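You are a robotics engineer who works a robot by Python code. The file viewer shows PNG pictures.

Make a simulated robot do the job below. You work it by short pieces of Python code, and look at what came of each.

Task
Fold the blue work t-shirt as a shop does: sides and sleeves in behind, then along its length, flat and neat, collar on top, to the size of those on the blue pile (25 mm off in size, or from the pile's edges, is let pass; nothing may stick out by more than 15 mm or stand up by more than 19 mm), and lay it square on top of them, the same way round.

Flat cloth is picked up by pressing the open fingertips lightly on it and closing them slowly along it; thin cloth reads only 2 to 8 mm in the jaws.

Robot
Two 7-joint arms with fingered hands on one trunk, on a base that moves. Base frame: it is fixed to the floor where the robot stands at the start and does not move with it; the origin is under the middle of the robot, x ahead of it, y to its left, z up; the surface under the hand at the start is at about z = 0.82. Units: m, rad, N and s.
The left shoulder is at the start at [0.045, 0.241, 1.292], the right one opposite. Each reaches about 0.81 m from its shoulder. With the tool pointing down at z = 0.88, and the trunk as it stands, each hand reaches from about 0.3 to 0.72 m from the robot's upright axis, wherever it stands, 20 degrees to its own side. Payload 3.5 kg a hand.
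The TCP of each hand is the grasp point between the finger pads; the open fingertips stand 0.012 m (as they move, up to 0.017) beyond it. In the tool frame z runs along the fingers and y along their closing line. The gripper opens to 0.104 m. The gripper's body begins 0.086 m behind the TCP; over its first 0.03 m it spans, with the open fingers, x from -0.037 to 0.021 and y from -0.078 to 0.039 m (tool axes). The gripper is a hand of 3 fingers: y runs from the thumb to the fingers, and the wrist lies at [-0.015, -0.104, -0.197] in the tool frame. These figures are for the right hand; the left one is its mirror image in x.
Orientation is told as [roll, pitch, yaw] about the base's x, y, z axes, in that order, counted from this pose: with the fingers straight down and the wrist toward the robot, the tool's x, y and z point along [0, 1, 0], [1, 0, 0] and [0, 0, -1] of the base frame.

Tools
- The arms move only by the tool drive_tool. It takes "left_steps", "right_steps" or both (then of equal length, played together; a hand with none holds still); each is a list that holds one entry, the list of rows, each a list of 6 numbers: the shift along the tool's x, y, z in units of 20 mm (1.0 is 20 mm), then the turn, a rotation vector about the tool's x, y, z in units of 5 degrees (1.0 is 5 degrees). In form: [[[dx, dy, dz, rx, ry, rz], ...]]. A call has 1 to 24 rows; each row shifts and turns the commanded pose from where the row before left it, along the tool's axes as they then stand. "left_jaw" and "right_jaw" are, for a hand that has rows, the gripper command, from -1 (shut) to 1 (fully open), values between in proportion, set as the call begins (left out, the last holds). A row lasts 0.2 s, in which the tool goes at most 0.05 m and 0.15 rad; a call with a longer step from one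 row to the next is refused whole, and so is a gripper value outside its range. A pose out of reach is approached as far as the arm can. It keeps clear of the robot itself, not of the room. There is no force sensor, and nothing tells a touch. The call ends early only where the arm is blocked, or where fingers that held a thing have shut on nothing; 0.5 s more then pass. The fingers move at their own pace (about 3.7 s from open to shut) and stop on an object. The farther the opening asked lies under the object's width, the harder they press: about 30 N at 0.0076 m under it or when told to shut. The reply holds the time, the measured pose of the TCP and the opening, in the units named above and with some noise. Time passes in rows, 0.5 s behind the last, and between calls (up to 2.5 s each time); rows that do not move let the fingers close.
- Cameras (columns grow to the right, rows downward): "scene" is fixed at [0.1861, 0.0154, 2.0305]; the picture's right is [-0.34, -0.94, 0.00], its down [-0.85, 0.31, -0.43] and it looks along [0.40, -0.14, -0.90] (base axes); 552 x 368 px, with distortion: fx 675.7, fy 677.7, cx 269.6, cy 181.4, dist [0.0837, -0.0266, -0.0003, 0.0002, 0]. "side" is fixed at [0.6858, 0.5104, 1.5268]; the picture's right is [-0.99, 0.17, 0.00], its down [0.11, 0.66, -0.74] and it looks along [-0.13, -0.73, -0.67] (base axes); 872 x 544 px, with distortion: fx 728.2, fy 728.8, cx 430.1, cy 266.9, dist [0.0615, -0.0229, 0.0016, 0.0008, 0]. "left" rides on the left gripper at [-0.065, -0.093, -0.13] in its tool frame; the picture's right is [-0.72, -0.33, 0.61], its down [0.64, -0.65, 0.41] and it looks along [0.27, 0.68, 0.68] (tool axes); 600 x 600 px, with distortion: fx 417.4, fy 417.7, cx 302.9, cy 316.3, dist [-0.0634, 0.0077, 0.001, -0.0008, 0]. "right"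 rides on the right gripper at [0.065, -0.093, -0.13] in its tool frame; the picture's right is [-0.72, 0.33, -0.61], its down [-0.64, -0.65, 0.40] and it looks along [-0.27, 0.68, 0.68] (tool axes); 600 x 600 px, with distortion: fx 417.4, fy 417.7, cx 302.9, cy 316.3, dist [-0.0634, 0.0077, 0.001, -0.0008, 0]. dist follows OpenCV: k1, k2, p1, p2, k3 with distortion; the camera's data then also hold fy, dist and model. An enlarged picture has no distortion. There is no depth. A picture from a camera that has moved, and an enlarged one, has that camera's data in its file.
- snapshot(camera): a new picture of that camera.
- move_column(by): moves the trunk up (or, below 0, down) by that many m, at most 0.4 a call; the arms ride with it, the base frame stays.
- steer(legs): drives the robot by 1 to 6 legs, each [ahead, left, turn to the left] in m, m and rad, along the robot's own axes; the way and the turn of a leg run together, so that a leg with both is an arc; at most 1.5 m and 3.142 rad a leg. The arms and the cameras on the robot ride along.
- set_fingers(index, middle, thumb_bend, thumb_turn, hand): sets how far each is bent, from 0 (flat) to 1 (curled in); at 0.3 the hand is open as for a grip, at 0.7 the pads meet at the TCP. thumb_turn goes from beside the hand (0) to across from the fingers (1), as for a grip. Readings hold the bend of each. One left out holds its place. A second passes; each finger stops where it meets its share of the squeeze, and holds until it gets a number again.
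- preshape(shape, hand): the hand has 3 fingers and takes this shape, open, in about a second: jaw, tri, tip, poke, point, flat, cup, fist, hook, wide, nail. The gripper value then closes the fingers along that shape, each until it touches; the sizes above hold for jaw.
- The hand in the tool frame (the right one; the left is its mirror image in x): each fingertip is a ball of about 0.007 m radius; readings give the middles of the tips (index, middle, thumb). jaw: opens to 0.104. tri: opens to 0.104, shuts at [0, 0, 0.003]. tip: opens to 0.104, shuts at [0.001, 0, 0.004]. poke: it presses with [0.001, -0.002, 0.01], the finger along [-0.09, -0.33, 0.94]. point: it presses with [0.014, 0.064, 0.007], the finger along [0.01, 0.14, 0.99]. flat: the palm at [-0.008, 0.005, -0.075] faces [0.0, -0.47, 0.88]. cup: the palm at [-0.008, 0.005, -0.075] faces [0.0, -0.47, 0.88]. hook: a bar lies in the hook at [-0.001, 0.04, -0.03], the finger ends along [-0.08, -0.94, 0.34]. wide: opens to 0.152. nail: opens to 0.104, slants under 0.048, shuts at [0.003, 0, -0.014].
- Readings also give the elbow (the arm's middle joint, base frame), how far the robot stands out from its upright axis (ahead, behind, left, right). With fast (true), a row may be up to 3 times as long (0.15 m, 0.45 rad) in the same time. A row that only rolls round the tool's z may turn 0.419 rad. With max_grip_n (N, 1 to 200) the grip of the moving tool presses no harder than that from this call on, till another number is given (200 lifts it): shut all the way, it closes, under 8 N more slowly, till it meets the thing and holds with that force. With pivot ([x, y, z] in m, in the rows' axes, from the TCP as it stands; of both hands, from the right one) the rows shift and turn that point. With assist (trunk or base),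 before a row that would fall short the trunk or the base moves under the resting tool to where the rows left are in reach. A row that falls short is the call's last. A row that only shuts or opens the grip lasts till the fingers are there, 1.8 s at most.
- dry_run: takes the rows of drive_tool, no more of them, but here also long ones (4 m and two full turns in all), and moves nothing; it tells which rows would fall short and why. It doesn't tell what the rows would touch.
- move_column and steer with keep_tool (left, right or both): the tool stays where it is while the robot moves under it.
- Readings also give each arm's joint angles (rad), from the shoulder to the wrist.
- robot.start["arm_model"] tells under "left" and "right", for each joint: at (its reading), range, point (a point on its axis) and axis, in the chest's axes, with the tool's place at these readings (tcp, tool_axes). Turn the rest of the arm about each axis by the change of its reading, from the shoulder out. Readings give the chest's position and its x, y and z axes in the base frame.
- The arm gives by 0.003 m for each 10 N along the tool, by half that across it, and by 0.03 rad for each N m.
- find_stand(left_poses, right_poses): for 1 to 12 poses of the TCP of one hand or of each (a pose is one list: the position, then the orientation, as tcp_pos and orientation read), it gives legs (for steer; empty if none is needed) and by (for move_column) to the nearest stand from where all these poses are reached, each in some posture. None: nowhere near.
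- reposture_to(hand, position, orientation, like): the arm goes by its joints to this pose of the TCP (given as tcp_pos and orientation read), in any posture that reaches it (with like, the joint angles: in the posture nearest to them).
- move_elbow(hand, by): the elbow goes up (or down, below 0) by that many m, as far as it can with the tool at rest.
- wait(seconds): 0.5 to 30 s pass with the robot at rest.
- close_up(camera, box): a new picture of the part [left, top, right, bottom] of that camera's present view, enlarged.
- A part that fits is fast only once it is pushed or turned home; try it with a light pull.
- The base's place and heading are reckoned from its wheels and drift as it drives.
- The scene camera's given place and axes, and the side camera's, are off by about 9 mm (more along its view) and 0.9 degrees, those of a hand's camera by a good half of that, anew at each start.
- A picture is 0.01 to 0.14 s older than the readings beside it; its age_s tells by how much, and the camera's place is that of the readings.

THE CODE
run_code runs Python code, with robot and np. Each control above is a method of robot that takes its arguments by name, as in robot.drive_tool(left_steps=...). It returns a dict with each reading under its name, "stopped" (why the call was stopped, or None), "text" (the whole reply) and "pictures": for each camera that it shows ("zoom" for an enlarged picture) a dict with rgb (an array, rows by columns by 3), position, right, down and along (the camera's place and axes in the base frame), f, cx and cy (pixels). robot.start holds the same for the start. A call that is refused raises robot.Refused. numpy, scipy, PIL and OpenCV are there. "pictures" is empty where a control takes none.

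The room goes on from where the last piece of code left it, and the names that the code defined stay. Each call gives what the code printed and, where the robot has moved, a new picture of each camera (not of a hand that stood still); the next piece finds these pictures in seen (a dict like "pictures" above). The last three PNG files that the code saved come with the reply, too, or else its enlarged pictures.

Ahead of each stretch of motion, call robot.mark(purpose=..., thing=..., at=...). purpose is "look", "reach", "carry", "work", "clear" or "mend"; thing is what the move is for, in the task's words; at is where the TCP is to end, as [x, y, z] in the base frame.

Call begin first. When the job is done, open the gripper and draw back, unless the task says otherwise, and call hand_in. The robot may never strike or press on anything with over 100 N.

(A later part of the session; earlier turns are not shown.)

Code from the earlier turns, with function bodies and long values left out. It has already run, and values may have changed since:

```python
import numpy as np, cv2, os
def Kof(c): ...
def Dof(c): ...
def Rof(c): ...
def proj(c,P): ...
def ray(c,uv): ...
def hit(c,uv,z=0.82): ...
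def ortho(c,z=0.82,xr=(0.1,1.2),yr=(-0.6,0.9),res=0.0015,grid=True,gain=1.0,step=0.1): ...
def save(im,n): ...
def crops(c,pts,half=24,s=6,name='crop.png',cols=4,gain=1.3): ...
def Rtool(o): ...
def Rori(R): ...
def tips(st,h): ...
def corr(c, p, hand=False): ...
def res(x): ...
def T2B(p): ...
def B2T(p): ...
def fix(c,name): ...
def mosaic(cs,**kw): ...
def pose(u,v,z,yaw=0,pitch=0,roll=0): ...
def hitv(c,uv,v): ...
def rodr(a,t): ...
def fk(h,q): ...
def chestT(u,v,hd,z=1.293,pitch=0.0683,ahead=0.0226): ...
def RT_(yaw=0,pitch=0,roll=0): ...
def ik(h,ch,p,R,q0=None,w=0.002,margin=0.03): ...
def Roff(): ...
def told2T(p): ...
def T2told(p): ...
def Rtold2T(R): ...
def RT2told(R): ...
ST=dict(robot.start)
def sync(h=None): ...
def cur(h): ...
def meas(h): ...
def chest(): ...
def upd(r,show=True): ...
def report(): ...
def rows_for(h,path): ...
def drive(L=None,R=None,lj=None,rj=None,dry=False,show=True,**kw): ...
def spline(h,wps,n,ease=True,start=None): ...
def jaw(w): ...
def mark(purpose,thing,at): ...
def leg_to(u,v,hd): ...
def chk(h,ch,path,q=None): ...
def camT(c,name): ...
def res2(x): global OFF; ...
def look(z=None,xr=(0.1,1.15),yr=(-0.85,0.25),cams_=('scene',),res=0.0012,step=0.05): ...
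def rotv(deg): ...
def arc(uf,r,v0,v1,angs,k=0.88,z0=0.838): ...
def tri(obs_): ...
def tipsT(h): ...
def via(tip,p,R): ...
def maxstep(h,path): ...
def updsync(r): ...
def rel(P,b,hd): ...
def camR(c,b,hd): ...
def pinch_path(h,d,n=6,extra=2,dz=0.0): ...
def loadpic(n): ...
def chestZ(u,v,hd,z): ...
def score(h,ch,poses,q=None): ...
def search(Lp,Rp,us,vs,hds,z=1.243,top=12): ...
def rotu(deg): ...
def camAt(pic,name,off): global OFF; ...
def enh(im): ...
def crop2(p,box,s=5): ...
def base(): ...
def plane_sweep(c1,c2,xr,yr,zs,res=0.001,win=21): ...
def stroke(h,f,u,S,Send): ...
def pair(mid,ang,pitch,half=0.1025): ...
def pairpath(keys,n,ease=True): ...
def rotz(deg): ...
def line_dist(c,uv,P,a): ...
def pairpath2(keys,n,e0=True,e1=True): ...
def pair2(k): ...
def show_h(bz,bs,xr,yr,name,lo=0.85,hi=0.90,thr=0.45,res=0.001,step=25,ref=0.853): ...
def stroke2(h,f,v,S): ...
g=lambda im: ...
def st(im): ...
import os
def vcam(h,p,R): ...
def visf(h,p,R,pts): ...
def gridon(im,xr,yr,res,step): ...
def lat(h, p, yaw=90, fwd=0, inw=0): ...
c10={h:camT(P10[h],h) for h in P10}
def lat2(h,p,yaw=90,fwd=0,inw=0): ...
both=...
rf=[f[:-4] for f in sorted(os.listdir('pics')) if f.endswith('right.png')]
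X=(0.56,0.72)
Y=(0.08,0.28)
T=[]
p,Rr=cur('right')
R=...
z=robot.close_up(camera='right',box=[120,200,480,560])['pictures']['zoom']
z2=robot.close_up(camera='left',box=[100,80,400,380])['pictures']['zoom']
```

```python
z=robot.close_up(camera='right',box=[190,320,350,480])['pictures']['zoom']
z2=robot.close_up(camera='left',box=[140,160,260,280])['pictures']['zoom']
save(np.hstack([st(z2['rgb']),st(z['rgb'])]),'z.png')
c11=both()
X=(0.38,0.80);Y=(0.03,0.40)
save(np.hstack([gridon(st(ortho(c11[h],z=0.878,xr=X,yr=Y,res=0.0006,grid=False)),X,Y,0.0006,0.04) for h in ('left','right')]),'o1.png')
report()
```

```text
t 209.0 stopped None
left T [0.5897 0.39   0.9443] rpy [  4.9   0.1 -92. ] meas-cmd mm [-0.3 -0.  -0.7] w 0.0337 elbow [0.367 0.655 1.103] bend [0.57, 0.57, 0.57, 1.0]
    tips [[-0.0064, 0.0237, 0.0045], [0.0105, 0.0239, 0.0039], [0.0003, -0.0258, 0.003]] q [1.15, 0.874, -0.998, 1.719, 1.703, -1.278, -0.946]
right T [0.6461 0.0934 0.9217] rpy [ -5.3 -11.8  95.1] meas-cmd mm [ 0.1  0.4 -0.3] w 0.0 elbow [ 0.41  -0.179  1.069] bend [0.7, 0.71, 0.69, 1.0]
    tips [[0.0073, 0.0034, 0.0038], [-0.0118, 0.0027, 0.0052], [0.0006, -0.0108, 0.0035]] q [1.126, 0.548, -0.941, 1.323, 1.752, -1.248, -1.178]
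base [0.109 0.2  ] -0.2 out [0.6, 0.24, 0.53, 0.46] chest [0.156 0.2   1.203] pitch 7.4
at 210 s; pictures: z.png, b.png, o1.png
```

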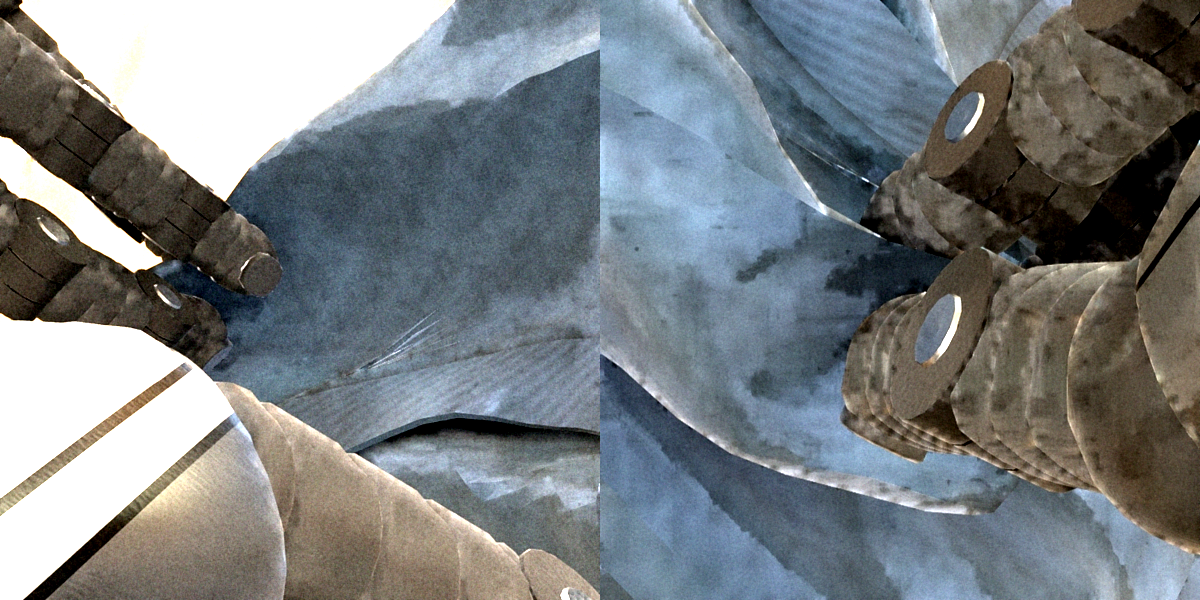

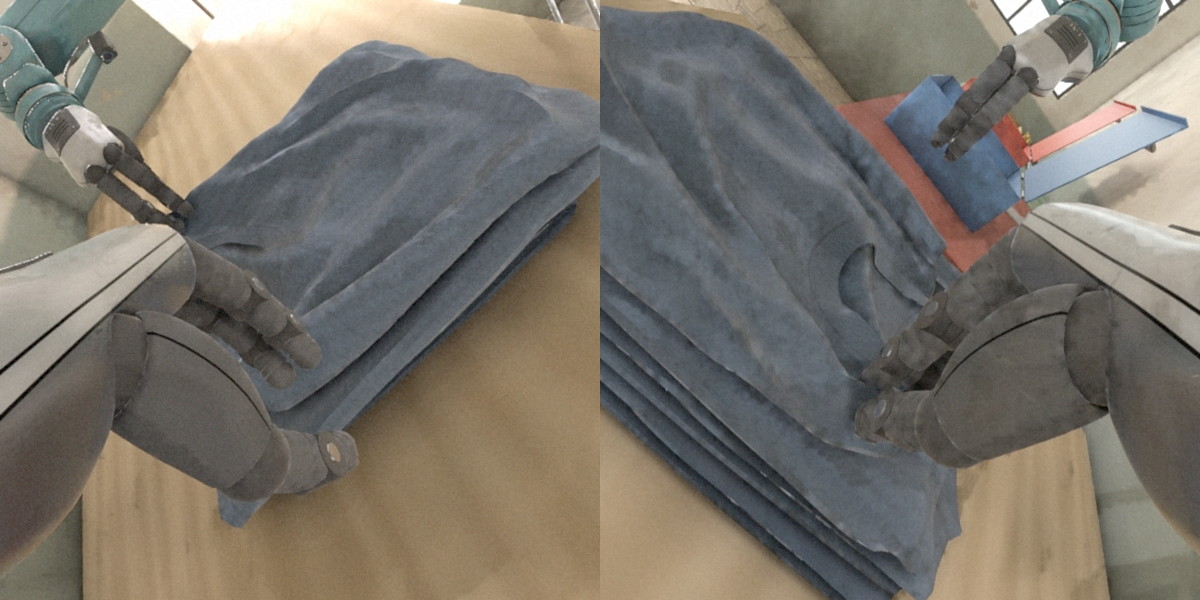

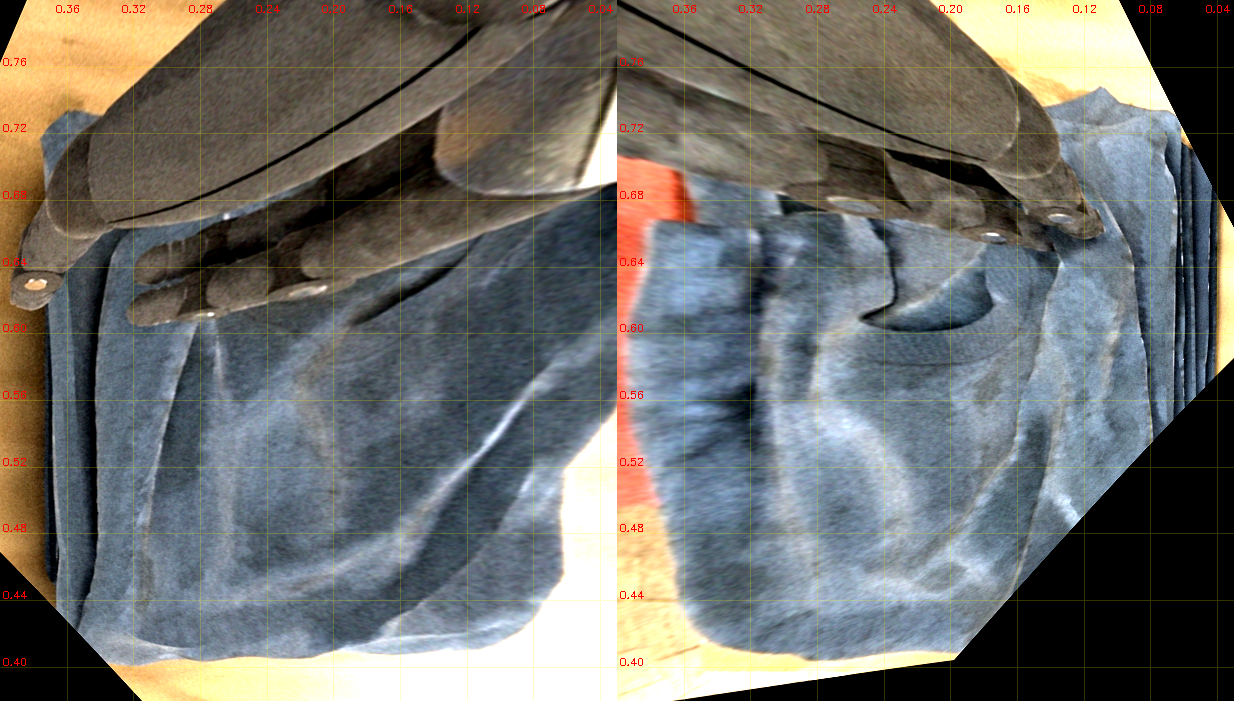

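```python
g1=lat2('left',[0.628,0.278,0.925],100,0,-33)
L=spline('left',[lat2('left',[0.61,0.33,0.945],96,2,-18),g1],10)
t=robot.dry_run(left_steps=[rows_for('left',L)[0]])['text'];print(t,maxstep('left',L))
if t.startswith('every'):
    mark('mend','blue work t-shirt, left shoulder',g1[0])
    drive(L,None,show=False)
    c12=both()
    X=(0.56,0.72);Y=(0.17,0.37)
    save(np.hstack([gridon(st(ortho(c,z=0.888,xr=X,yr=Y,res=0.00035,grid=False)),X,Y,0.00035,0.02) for c in (c12['left'],c11['right'])]),'o1.png'); print(np.round(tipsT('left'),4),np.round(c12['left']['position'],3),np.round(c11['right']['position'],3))
```

```text
every row is in reach
left fingertips at the last pose, as now bent (base frame): [[0.475, 0.468, 0.907], [0.491, 0.472, 0.907], [0.472, 0.509, 0.935]] (np.float64(0.0162), np.float64(0.084))
[[0.6185 0.2618 0.9066]
 [0.635  0.2583 0.907 ]
 [0.6322 0.3006 0.9349]] [0.562 0.296 1.088] [ 0.583 -0.027  1.024]
at 212 s; pictures: scene, left, side, b.png, o1.png
```

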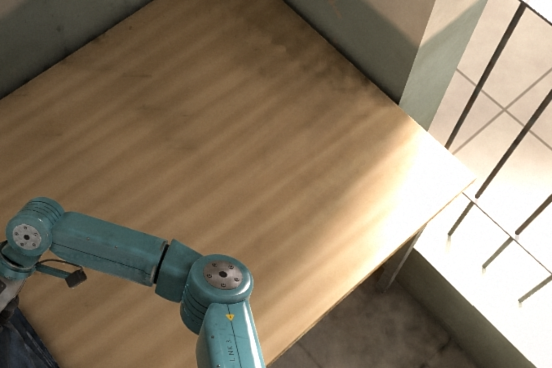

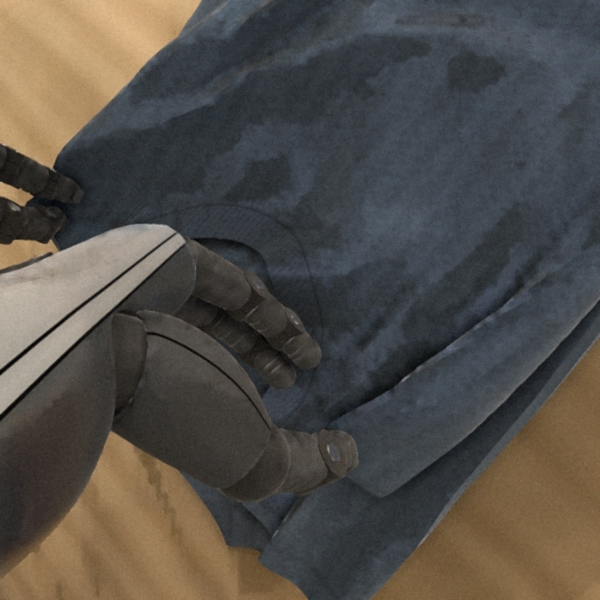

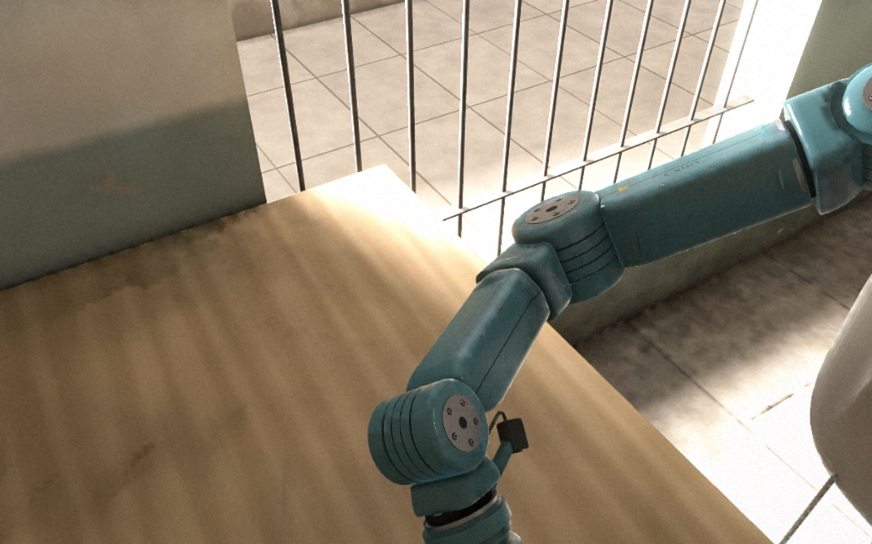

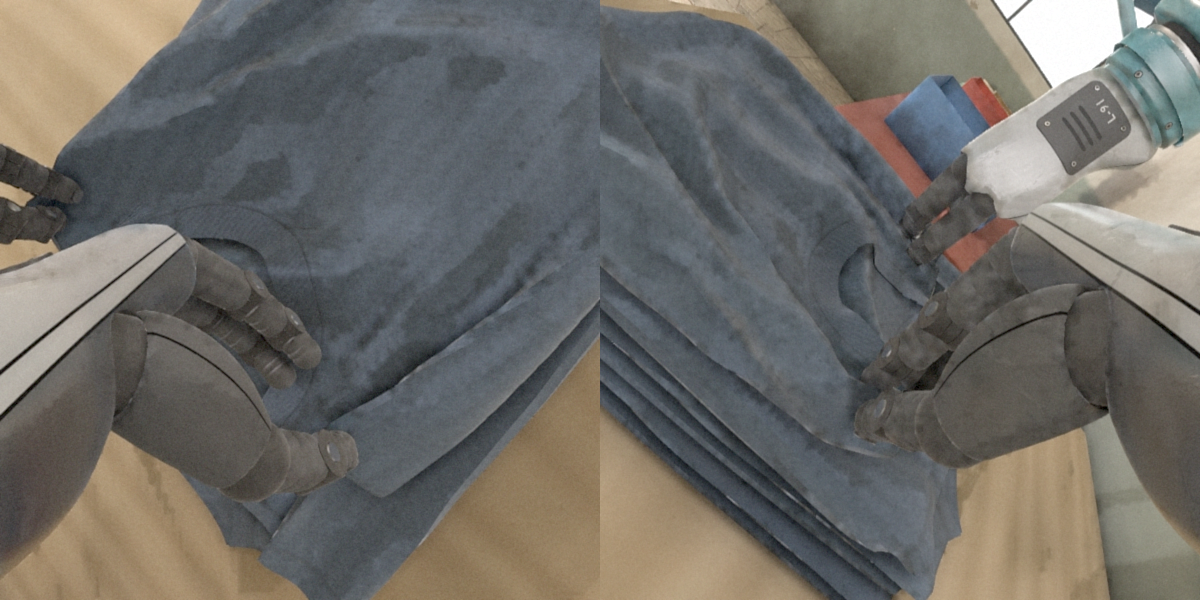

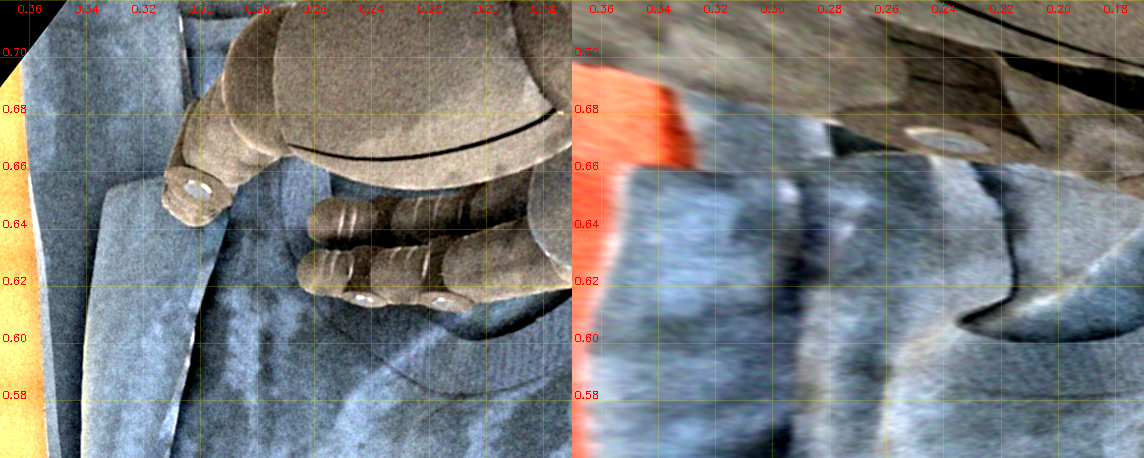

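```python
g2=lat2('left',[0.632,0.3025,0.893],100,0,-35)
L=spline('left',[lat2('left',[0.631,0.298,0.912],100,0,-35),g2],6)
drive(L,None,show=False)
z=robot.close_up(camera='left',box=[150,230,450,530])['pictures']['zoom']
z2=robot.close_up(camera='right',box=[240,150,400,310])['pictures']['zoom']
save(np.hstack([st(z['rgb']),st(z2['rgb'])]),'z.png'); print(np.round(tipsT('left'),4))
```

```text
[[0.6231 0.287  0.875 ]
 [0.6396 0.2835 0.8753]
 [0.6366 0.3249 0.9045]]
at 214 s; pictures: scene, left, side, z.png
```

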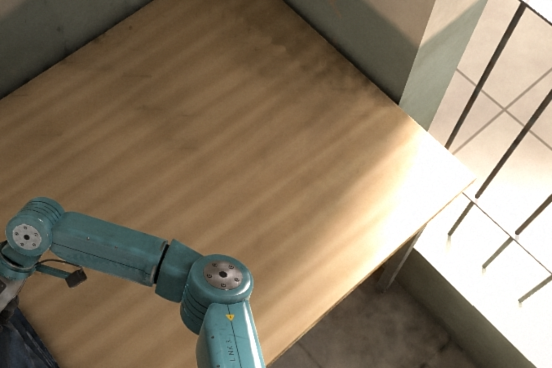

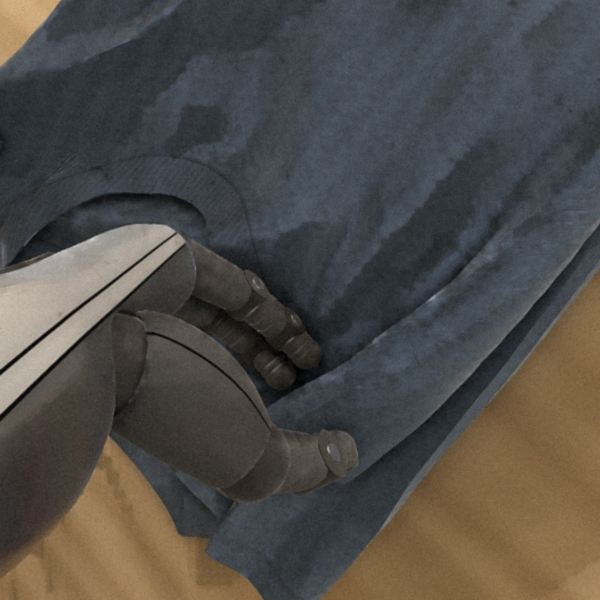

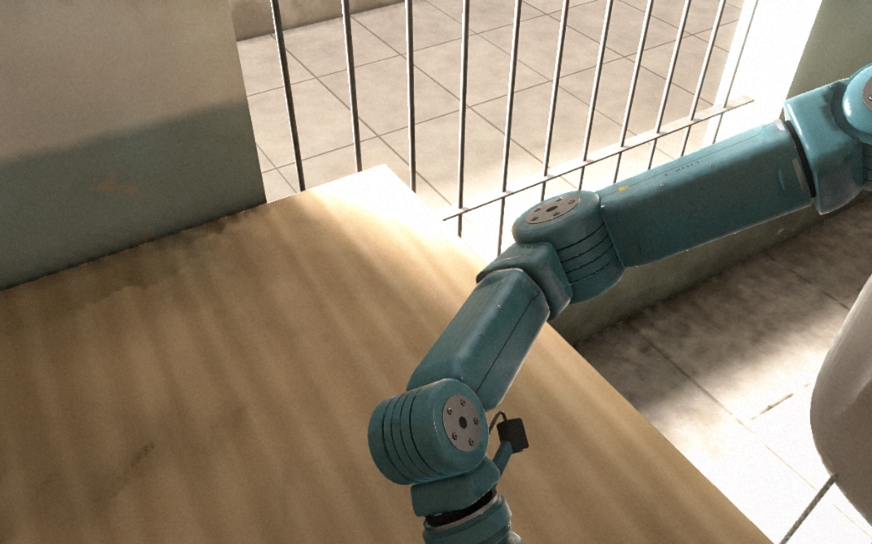

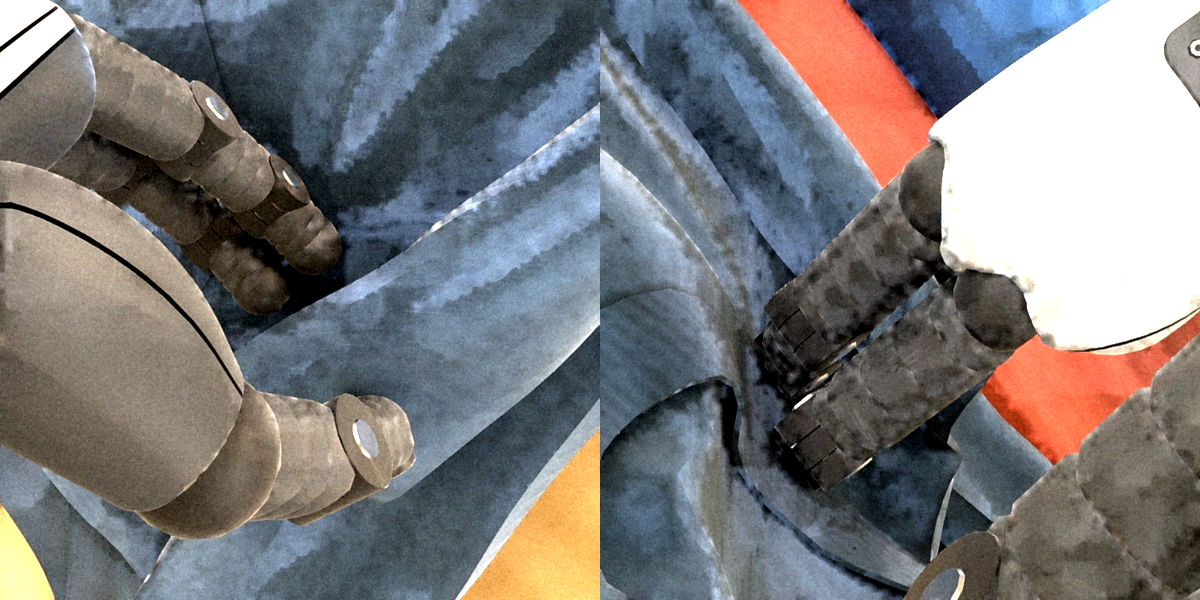

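```python
p,Rr=cur('left')
L=[(p+np.array([0.0005,0.005,-0.0015])*min(1,(i+1)/4),Rr) for i in range(8)]
drive(L,None,lj=-1,show=False)
z=robot.close_up(camera='left',box=[150,230,450,530])['pictures']['zoom']
z2=robot.close_up(camera='right',box=[240,150,400,310])['pictures']['zoom']
save(np.hstack([st(z['rgb']),st(z2['rgb'])]),'z.png'); print(np.round(tipsT('left'),4),ST['left_gripper_width'])
```

```text
[[0.6277 0.3062 0.8849]
 [0.6439 0.305  0.8846]
 [0.6346 0.3193 0.894 ]] 0.0
at 216 s; pictures: scene, left, side, z.png
```

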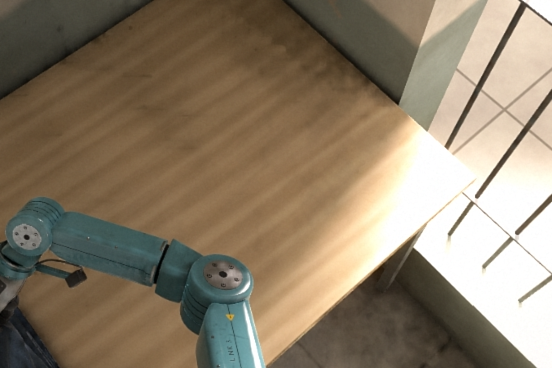

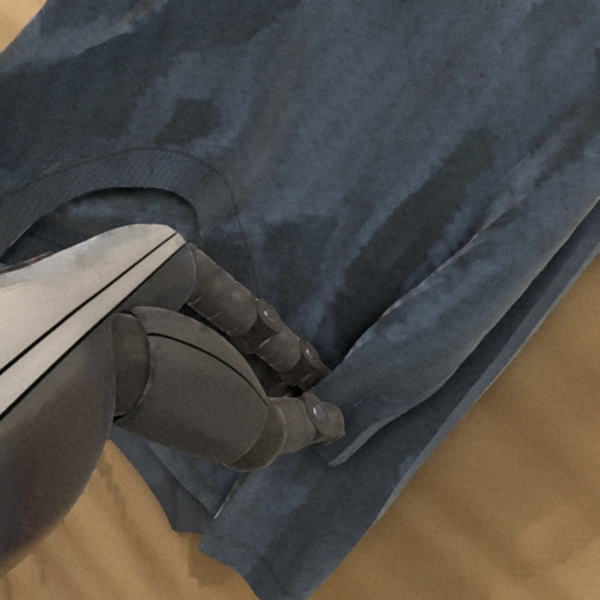

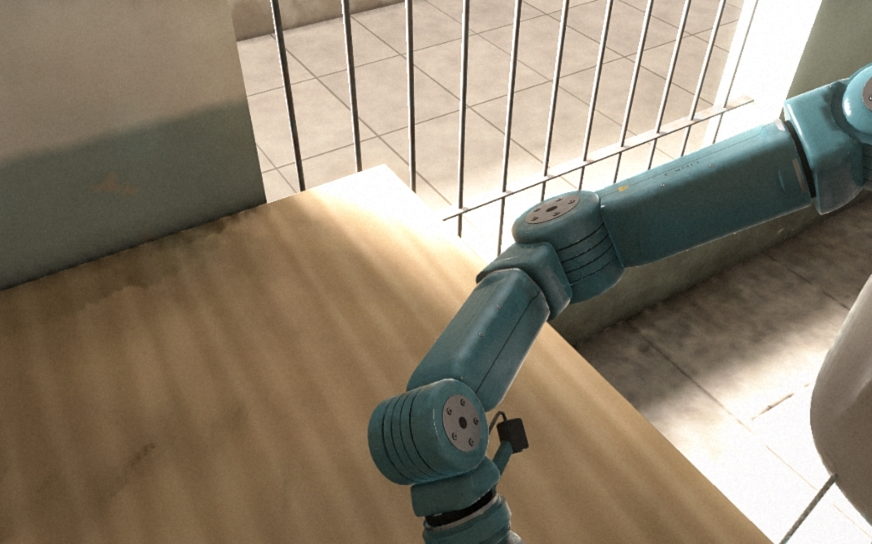

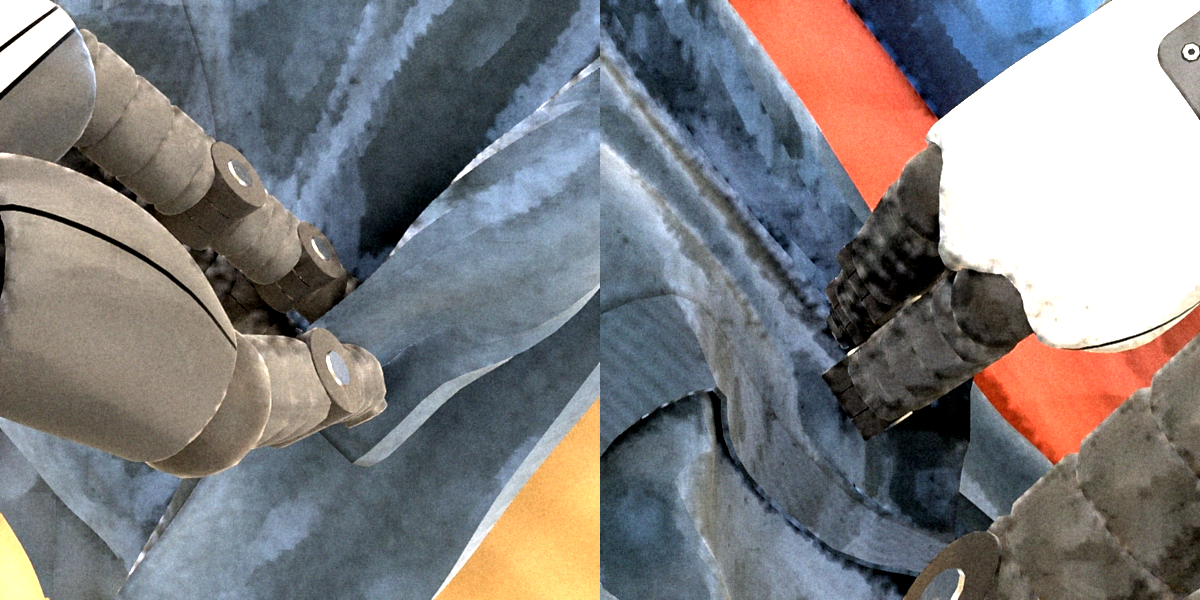

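```python
L=spline('left',[lat2('left',[0.637,0.317,0.915],98,0,-18),lat2('left',[0.646,0.332,0.928],95,4,2),lat2('left',[0.66,0.344,0.93],90,7,20)],11)
R=spline('right',[lat2('right',[0.66,0.084,0.93],90,7,20)],11)
t=robot.dry_run(left_steps=[rows_for('left',L)[0]],right_steps=[rows_for('right',R)[0]])['text'];print(t,maxstep('left',L))
if t.startswith('every'):
    mark('mend','blue work t-shirt, shoulders',L[-1][0])
    drive(L,R)
    c13=both()
    X=(0.38,0.80);Y=(0.03,0.40)
    def o2(c,z=0.878,X=(0.38,0.80),Y=(0.03,0.40),res=0.0006,step=0.04,name='o1.png'):
        save(np.hstack([gridon(st(ortho(c[h],z=z,xr=X,yr=Y,res=res,grid=False)),X,Y,res,step) for h in ('left','right')]),name)
    o2(c13)
```

```text
every row is in reach
left fingertips at the last pose, as now bent (base frame): [[0.479, 0.553, 0.925], [0.494, 0.559, 0.928], [0.48, 0.569, 0.922]]
right fingertips at the last pose, as now bent (base frame): [[0.57, 0.32, 0.926], [0.588, 0.328, 0.927], [0.582, 0.311, 0.922]] (np.float64(0.0079), np.float64(0.122))
t 218.7 stopped None
left T [0.6606 0.3443 0.9287] rpy [  7.5 -19.7 -92.7] meas-cmd mm [ 0.6  0.3 -1.3] w 0.0 elbow [0.394 0.602 1.065] bend [0.68, 0.7, 0.69, 1.0]
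    tips [[-0.0055, 0.0047, 0.0049], [0.0097, 0.0049, 0.0046], [0.0004, -0.0099, 0.0029]] q [1.068, 0.641, -0.862, 1.272, 1.911, -1.218, -1.335]
right T [0.66   0.0847 0.9293] rpy [ -7.4 -20.1  93. ] meas-cmd mm [ 0.   0.7 -0.7] w 0.0 elbow [ 0.399 -0.184  1.058] bend [0.7, 0.7, 0.69, 1.0]
    tips [[0.0073, 0.0034, 0.0038], [-0.0118, 0.0027, 0.0052], [0.0006, -0.0108, 0.0035]] q [1.063, 0.564, -0.845, 1.272, 1.852, -1.211, -1.293]
base [0.109 0.2  ] -0.2 out [0.6, 0.24, 0.48, 0.46] chest [0.156 0.2   1.204] pitch 7.4
at 219 s; pictures: scene, right, left, side, b.png, o1.png
```

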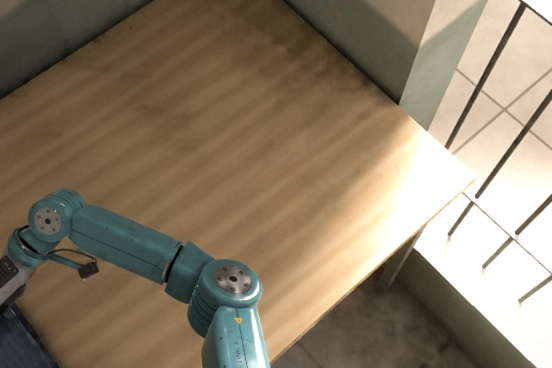

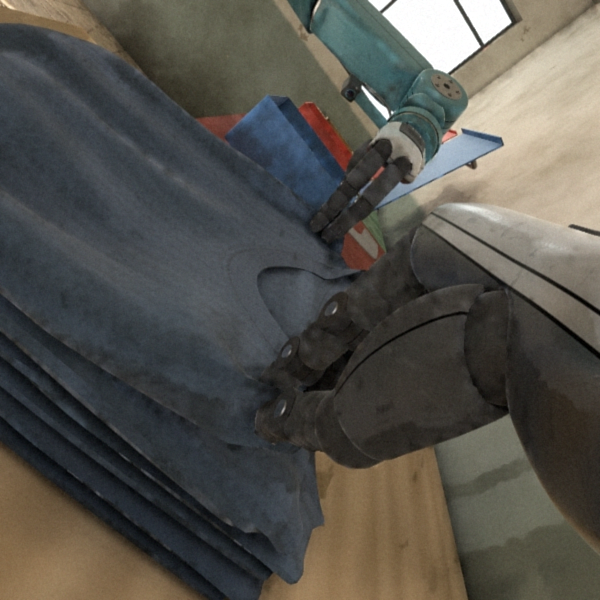

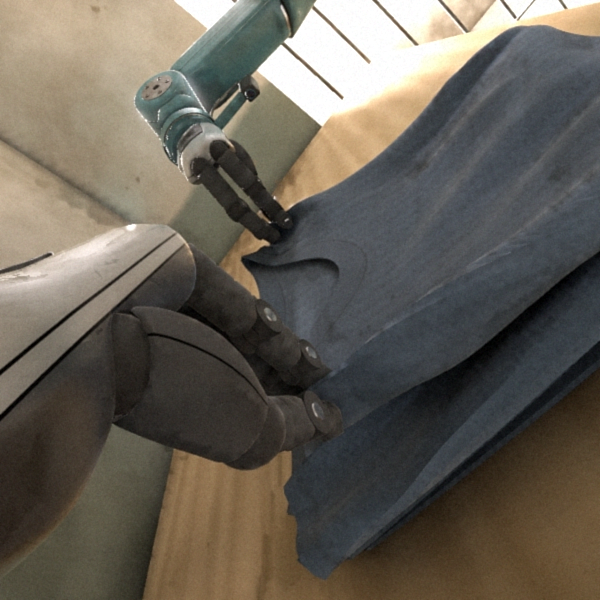

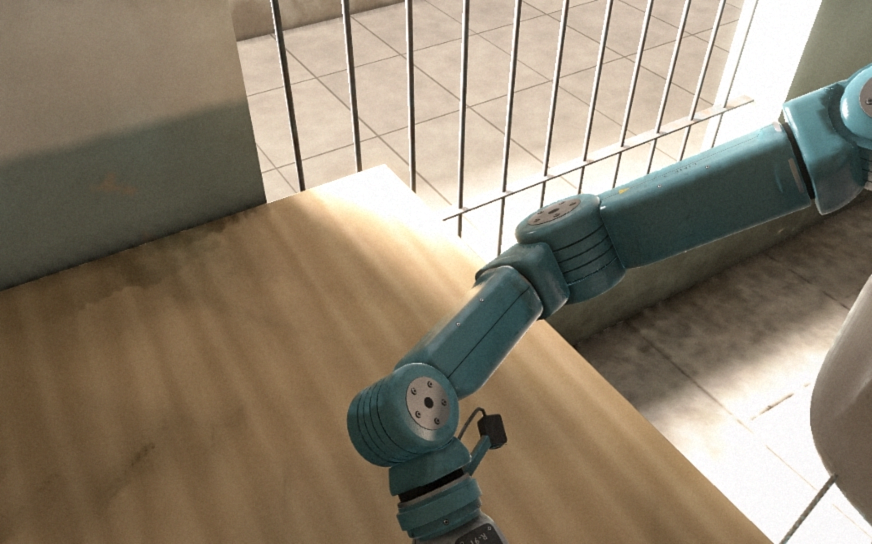

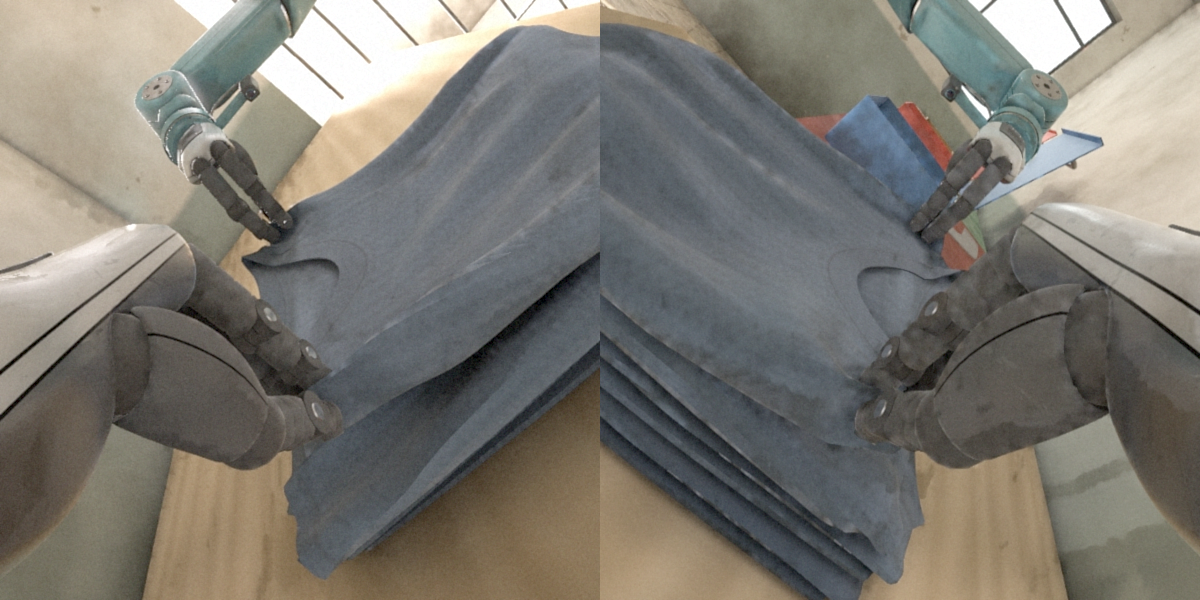

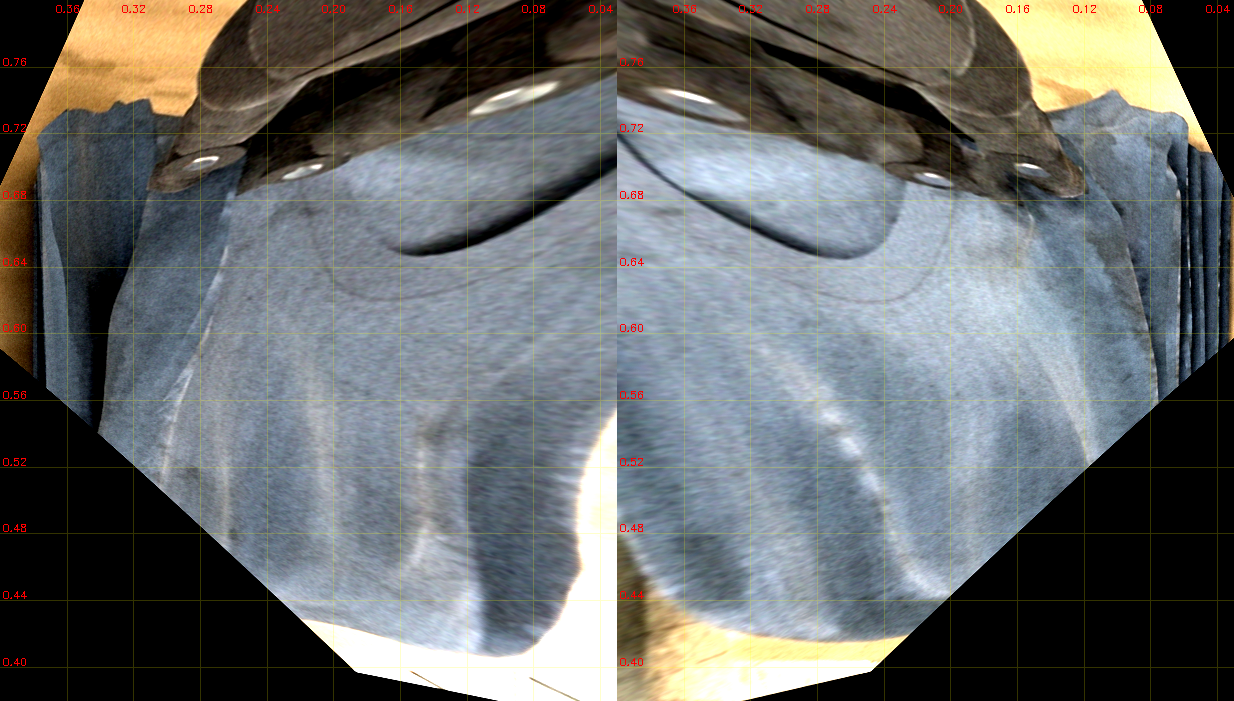

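```python
def atv(c,uv,v):
    d=ray(c,uv)[0];p=np.array(c['position']);return np.round(p+d*(v-p[1])/d[1],4)
zl=robot.close_up(camera='left',box=[210,180,390,360])['pictures']['zoom'];zr=robot.close_up(camera='right',box=[210,180,390,360])['pictures']['zoom']
save(np.hstack([st(zl['rgb']),st(zr['rgb'])]),'z.png')
for v in (0.13,0.145): print('R tip',atv(c13['left'],(243,257),v))
for v in (0.28,0.295): print('L tip',atv(c13['right'],(365,270),v))
print('neck',tri([(c13['left'],(338,268)),(c13['right'],(259,278))]))
```

```text
R tip [0.6936 0.13   0.9443]
R tip [0.6888 0.145  0.9473]
L tip [0.699  0.28   0.9461]
L tip [0.7041 0.295  0.9432]
neck (array([0.6363, 0.2068, 0.9013]), [[-0.7, 0.4], [-0.8, -0.4]])
at 219 s; pictures: z.png
```

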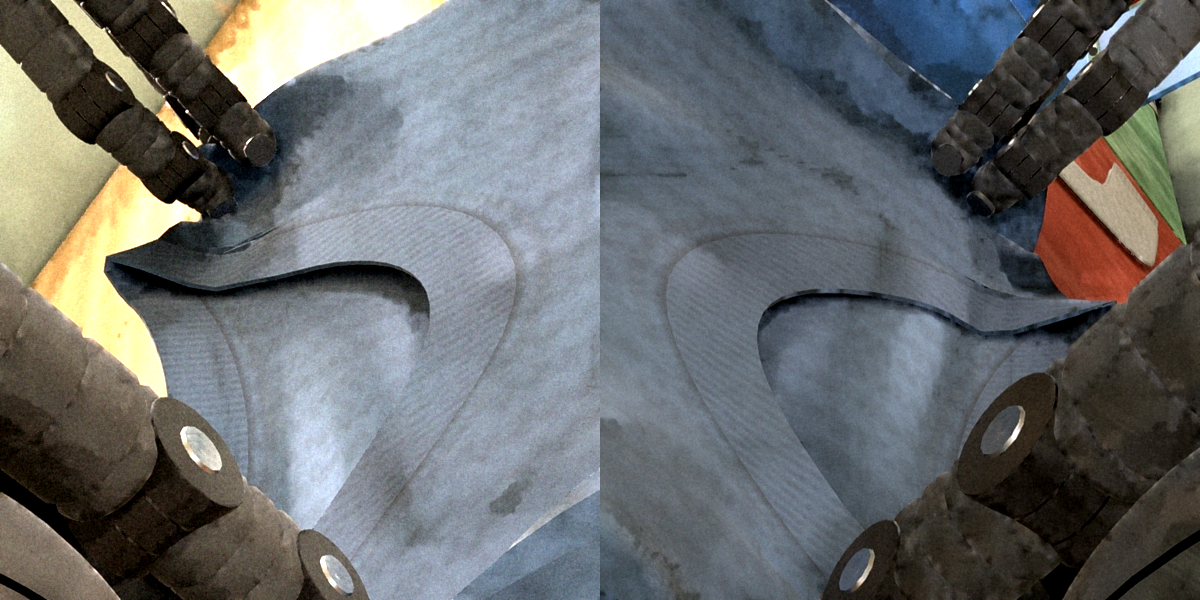

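```python
for c in (c10['right'],c11['right'],c13['right']): print(np.round(c['position'],3),proj(c,[[0.7146,0.654,0.884],[0.4688,0.526,0.792]]).round())
print('box A',tri([(c10['right'],(328,87)),(c11['right'],(285,120)),(c13['right'],(225,137))]))
print('box B',tri([(c10['right'],(378,38)),(c11['right'],(328,75)),(c13['right'],(267,95))]))
print('box C',tri([(c10['right'],(405,22)),(c11['right'],(348,75)),(c13['right'],(285,97))]))
print('lid',tri([(c11['right'],(590,122)),(c13['right'],(503,137))]))
for v in (0.6,0.65,0.7,0.8): print(v,atv(c11['right'],(590,124),v),atv(c11['right'],(420,200),v),atv(c11['right'],(372,232),v),atv(c11['right'],(285,120),v),atv(c11['right'],(328,75),v))
z=robot.close_up(camera='right',box=[180,40,520,290])['pictures']['zoom'];save(g(z['rgb']),'z.png')
```

```text
[0.529 0.022 1.08 ] [[441. 182.]
 [257. 110.]]
[ 0.583 -0.027  1.024] [[393. 204.]
 [220. 127.]]
[ 0.589 -0.047  1.011] [[332. 217.]
 [162. 140.]]
box A (array([0.5018, 0.6906, 0.8186]), [[0.4, 0.1], [-0.3, 0.1], [-0.1, -0.2]])
box B (array([0.4991, 0.6926, 0.916 ]), [[-0.8, -0.2], [0.8, 0.4], [-0.0, -0.2]])
box C (array([0.5007, 0.9058, 0.9154]), [[-1.4, -0.2], [1.1, 0.2], [0.2, -0.0]])
lid (array([0.7266, 0.4713, 1.127 ]), [[-1.4, 0.2], [1.2, -0.2]])
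0.6 [0.7667 0.6    1.1541] [0.7226 0.6    0.93  ] [0.7208 0.6    0.8443] [0.5122 0.6    0.8448] [0.5088 0.6    0.9294]
0.65 [0.7814 0.65   1.1645] [0.7337 0.65   0.9226] [0.7318 0.65   0.83  ] [0.5066 0.65   0.8306] [0.5029 0.65   0.9219]
0.7 [0.7961 0.7    1.1749] [0.7449 0.7    0.9151] [0.7428 0.7    0.8158] [0.501  0.7    0.8163] [0.497  0.7    0.9144]
0.8 [0.8254 0.8    1.1957] [0.7671 0.8    0.9002] [0.7648 0.8    0.7872] [0.4897 0.8    0.7879] [0.4852 0.8    0.8994]
at 219 s; pictures: z.png
```

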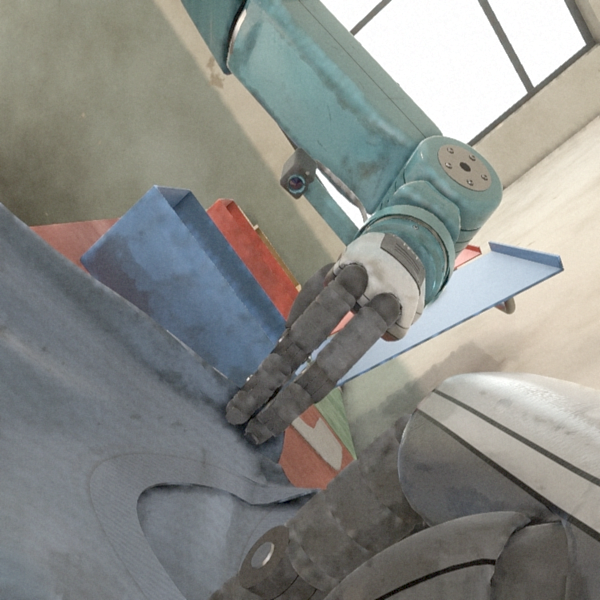

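```python
L=spline('left',[lat2('left',[0.70,0.347,0.926],90,13,27),lat2('left',[0.727,0.348,0.897],90,16,34)],12)
R=spline('right',[lat2('right',[0.703,0.084,0.926],90,13,27),lat2('right',[0.732,0.084,0.897],90,16,34)],12)
t=robot.dry_run(left_steps=[rows_for('left',L)[0]],right_steps=[rows_for('right',R)[0]])['text'];print(t,maxstep('left',L))
if t.startswith('every'):
    mark('mend','blue work t-shirt, shoulders onto the pile',L[-1][0])
    drive(L,R)
    c14=both()
    o2(c14,z=0.872)
```

```text
every row is in reach
left fingertips at the last pose, as now bent (base frame): [[0.541, 0.58, 0.893], [0.554, 0.586, 0.898], [0.543, 0.596, 0.888]]
right fingertips at the last pose, as now bent (base frame): [[0.637, 0.348, 0.893], [0.654, 0.356, 0.897], [0.65, 0.341, 0.887]] (np.float64(0.0083), np.float64(0.036))
t 222.4 stopped None
left T [0.7269 0.3479 0.8958] rpy [  18.9  -32.3 -100.3] meas-cmd mm [-0.1 -0.1 -1.2] w 0.0 elbow [0.448 0.506 1.087] bend [0.68, 0.7, 0.69, 1.0]
    tips [[-0.0055, 0.0047, 0.0049], [0.0097, 0.0049, 0.0046], [0.0004, -0.0099, 0.0029]] q [1.225, 0.288, -0.728, 0.319, 2.051, -1.468, -2.08]
right T [0.7305 0.0859 0.8972] rpy [-19.3 -32.6 100.8] meas-cmd mm [-1.5  1.9  0.2] w 0.0 elbow [ 0.455 -0.079  1.096] bend [0.7, 0.71, 0.69, 1.0]
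    tips [[0.0073, 0.0034, 0.0038], [-0.0118, 0.0027, 0.0052], [0.0006, -0.0108, 0.0035]] q [1.262, 0.183, -0.672, 0.22, 1.977, -1.452, -2.108]
base [0.109 0.2  ] -0.2 out [0.66, 0.24, 0.4, 0.36] chest [0.155 0.2   1.205] pitch 7.4
at 222 s; pictures: scene, right, left, side, b.png, o1.png
```

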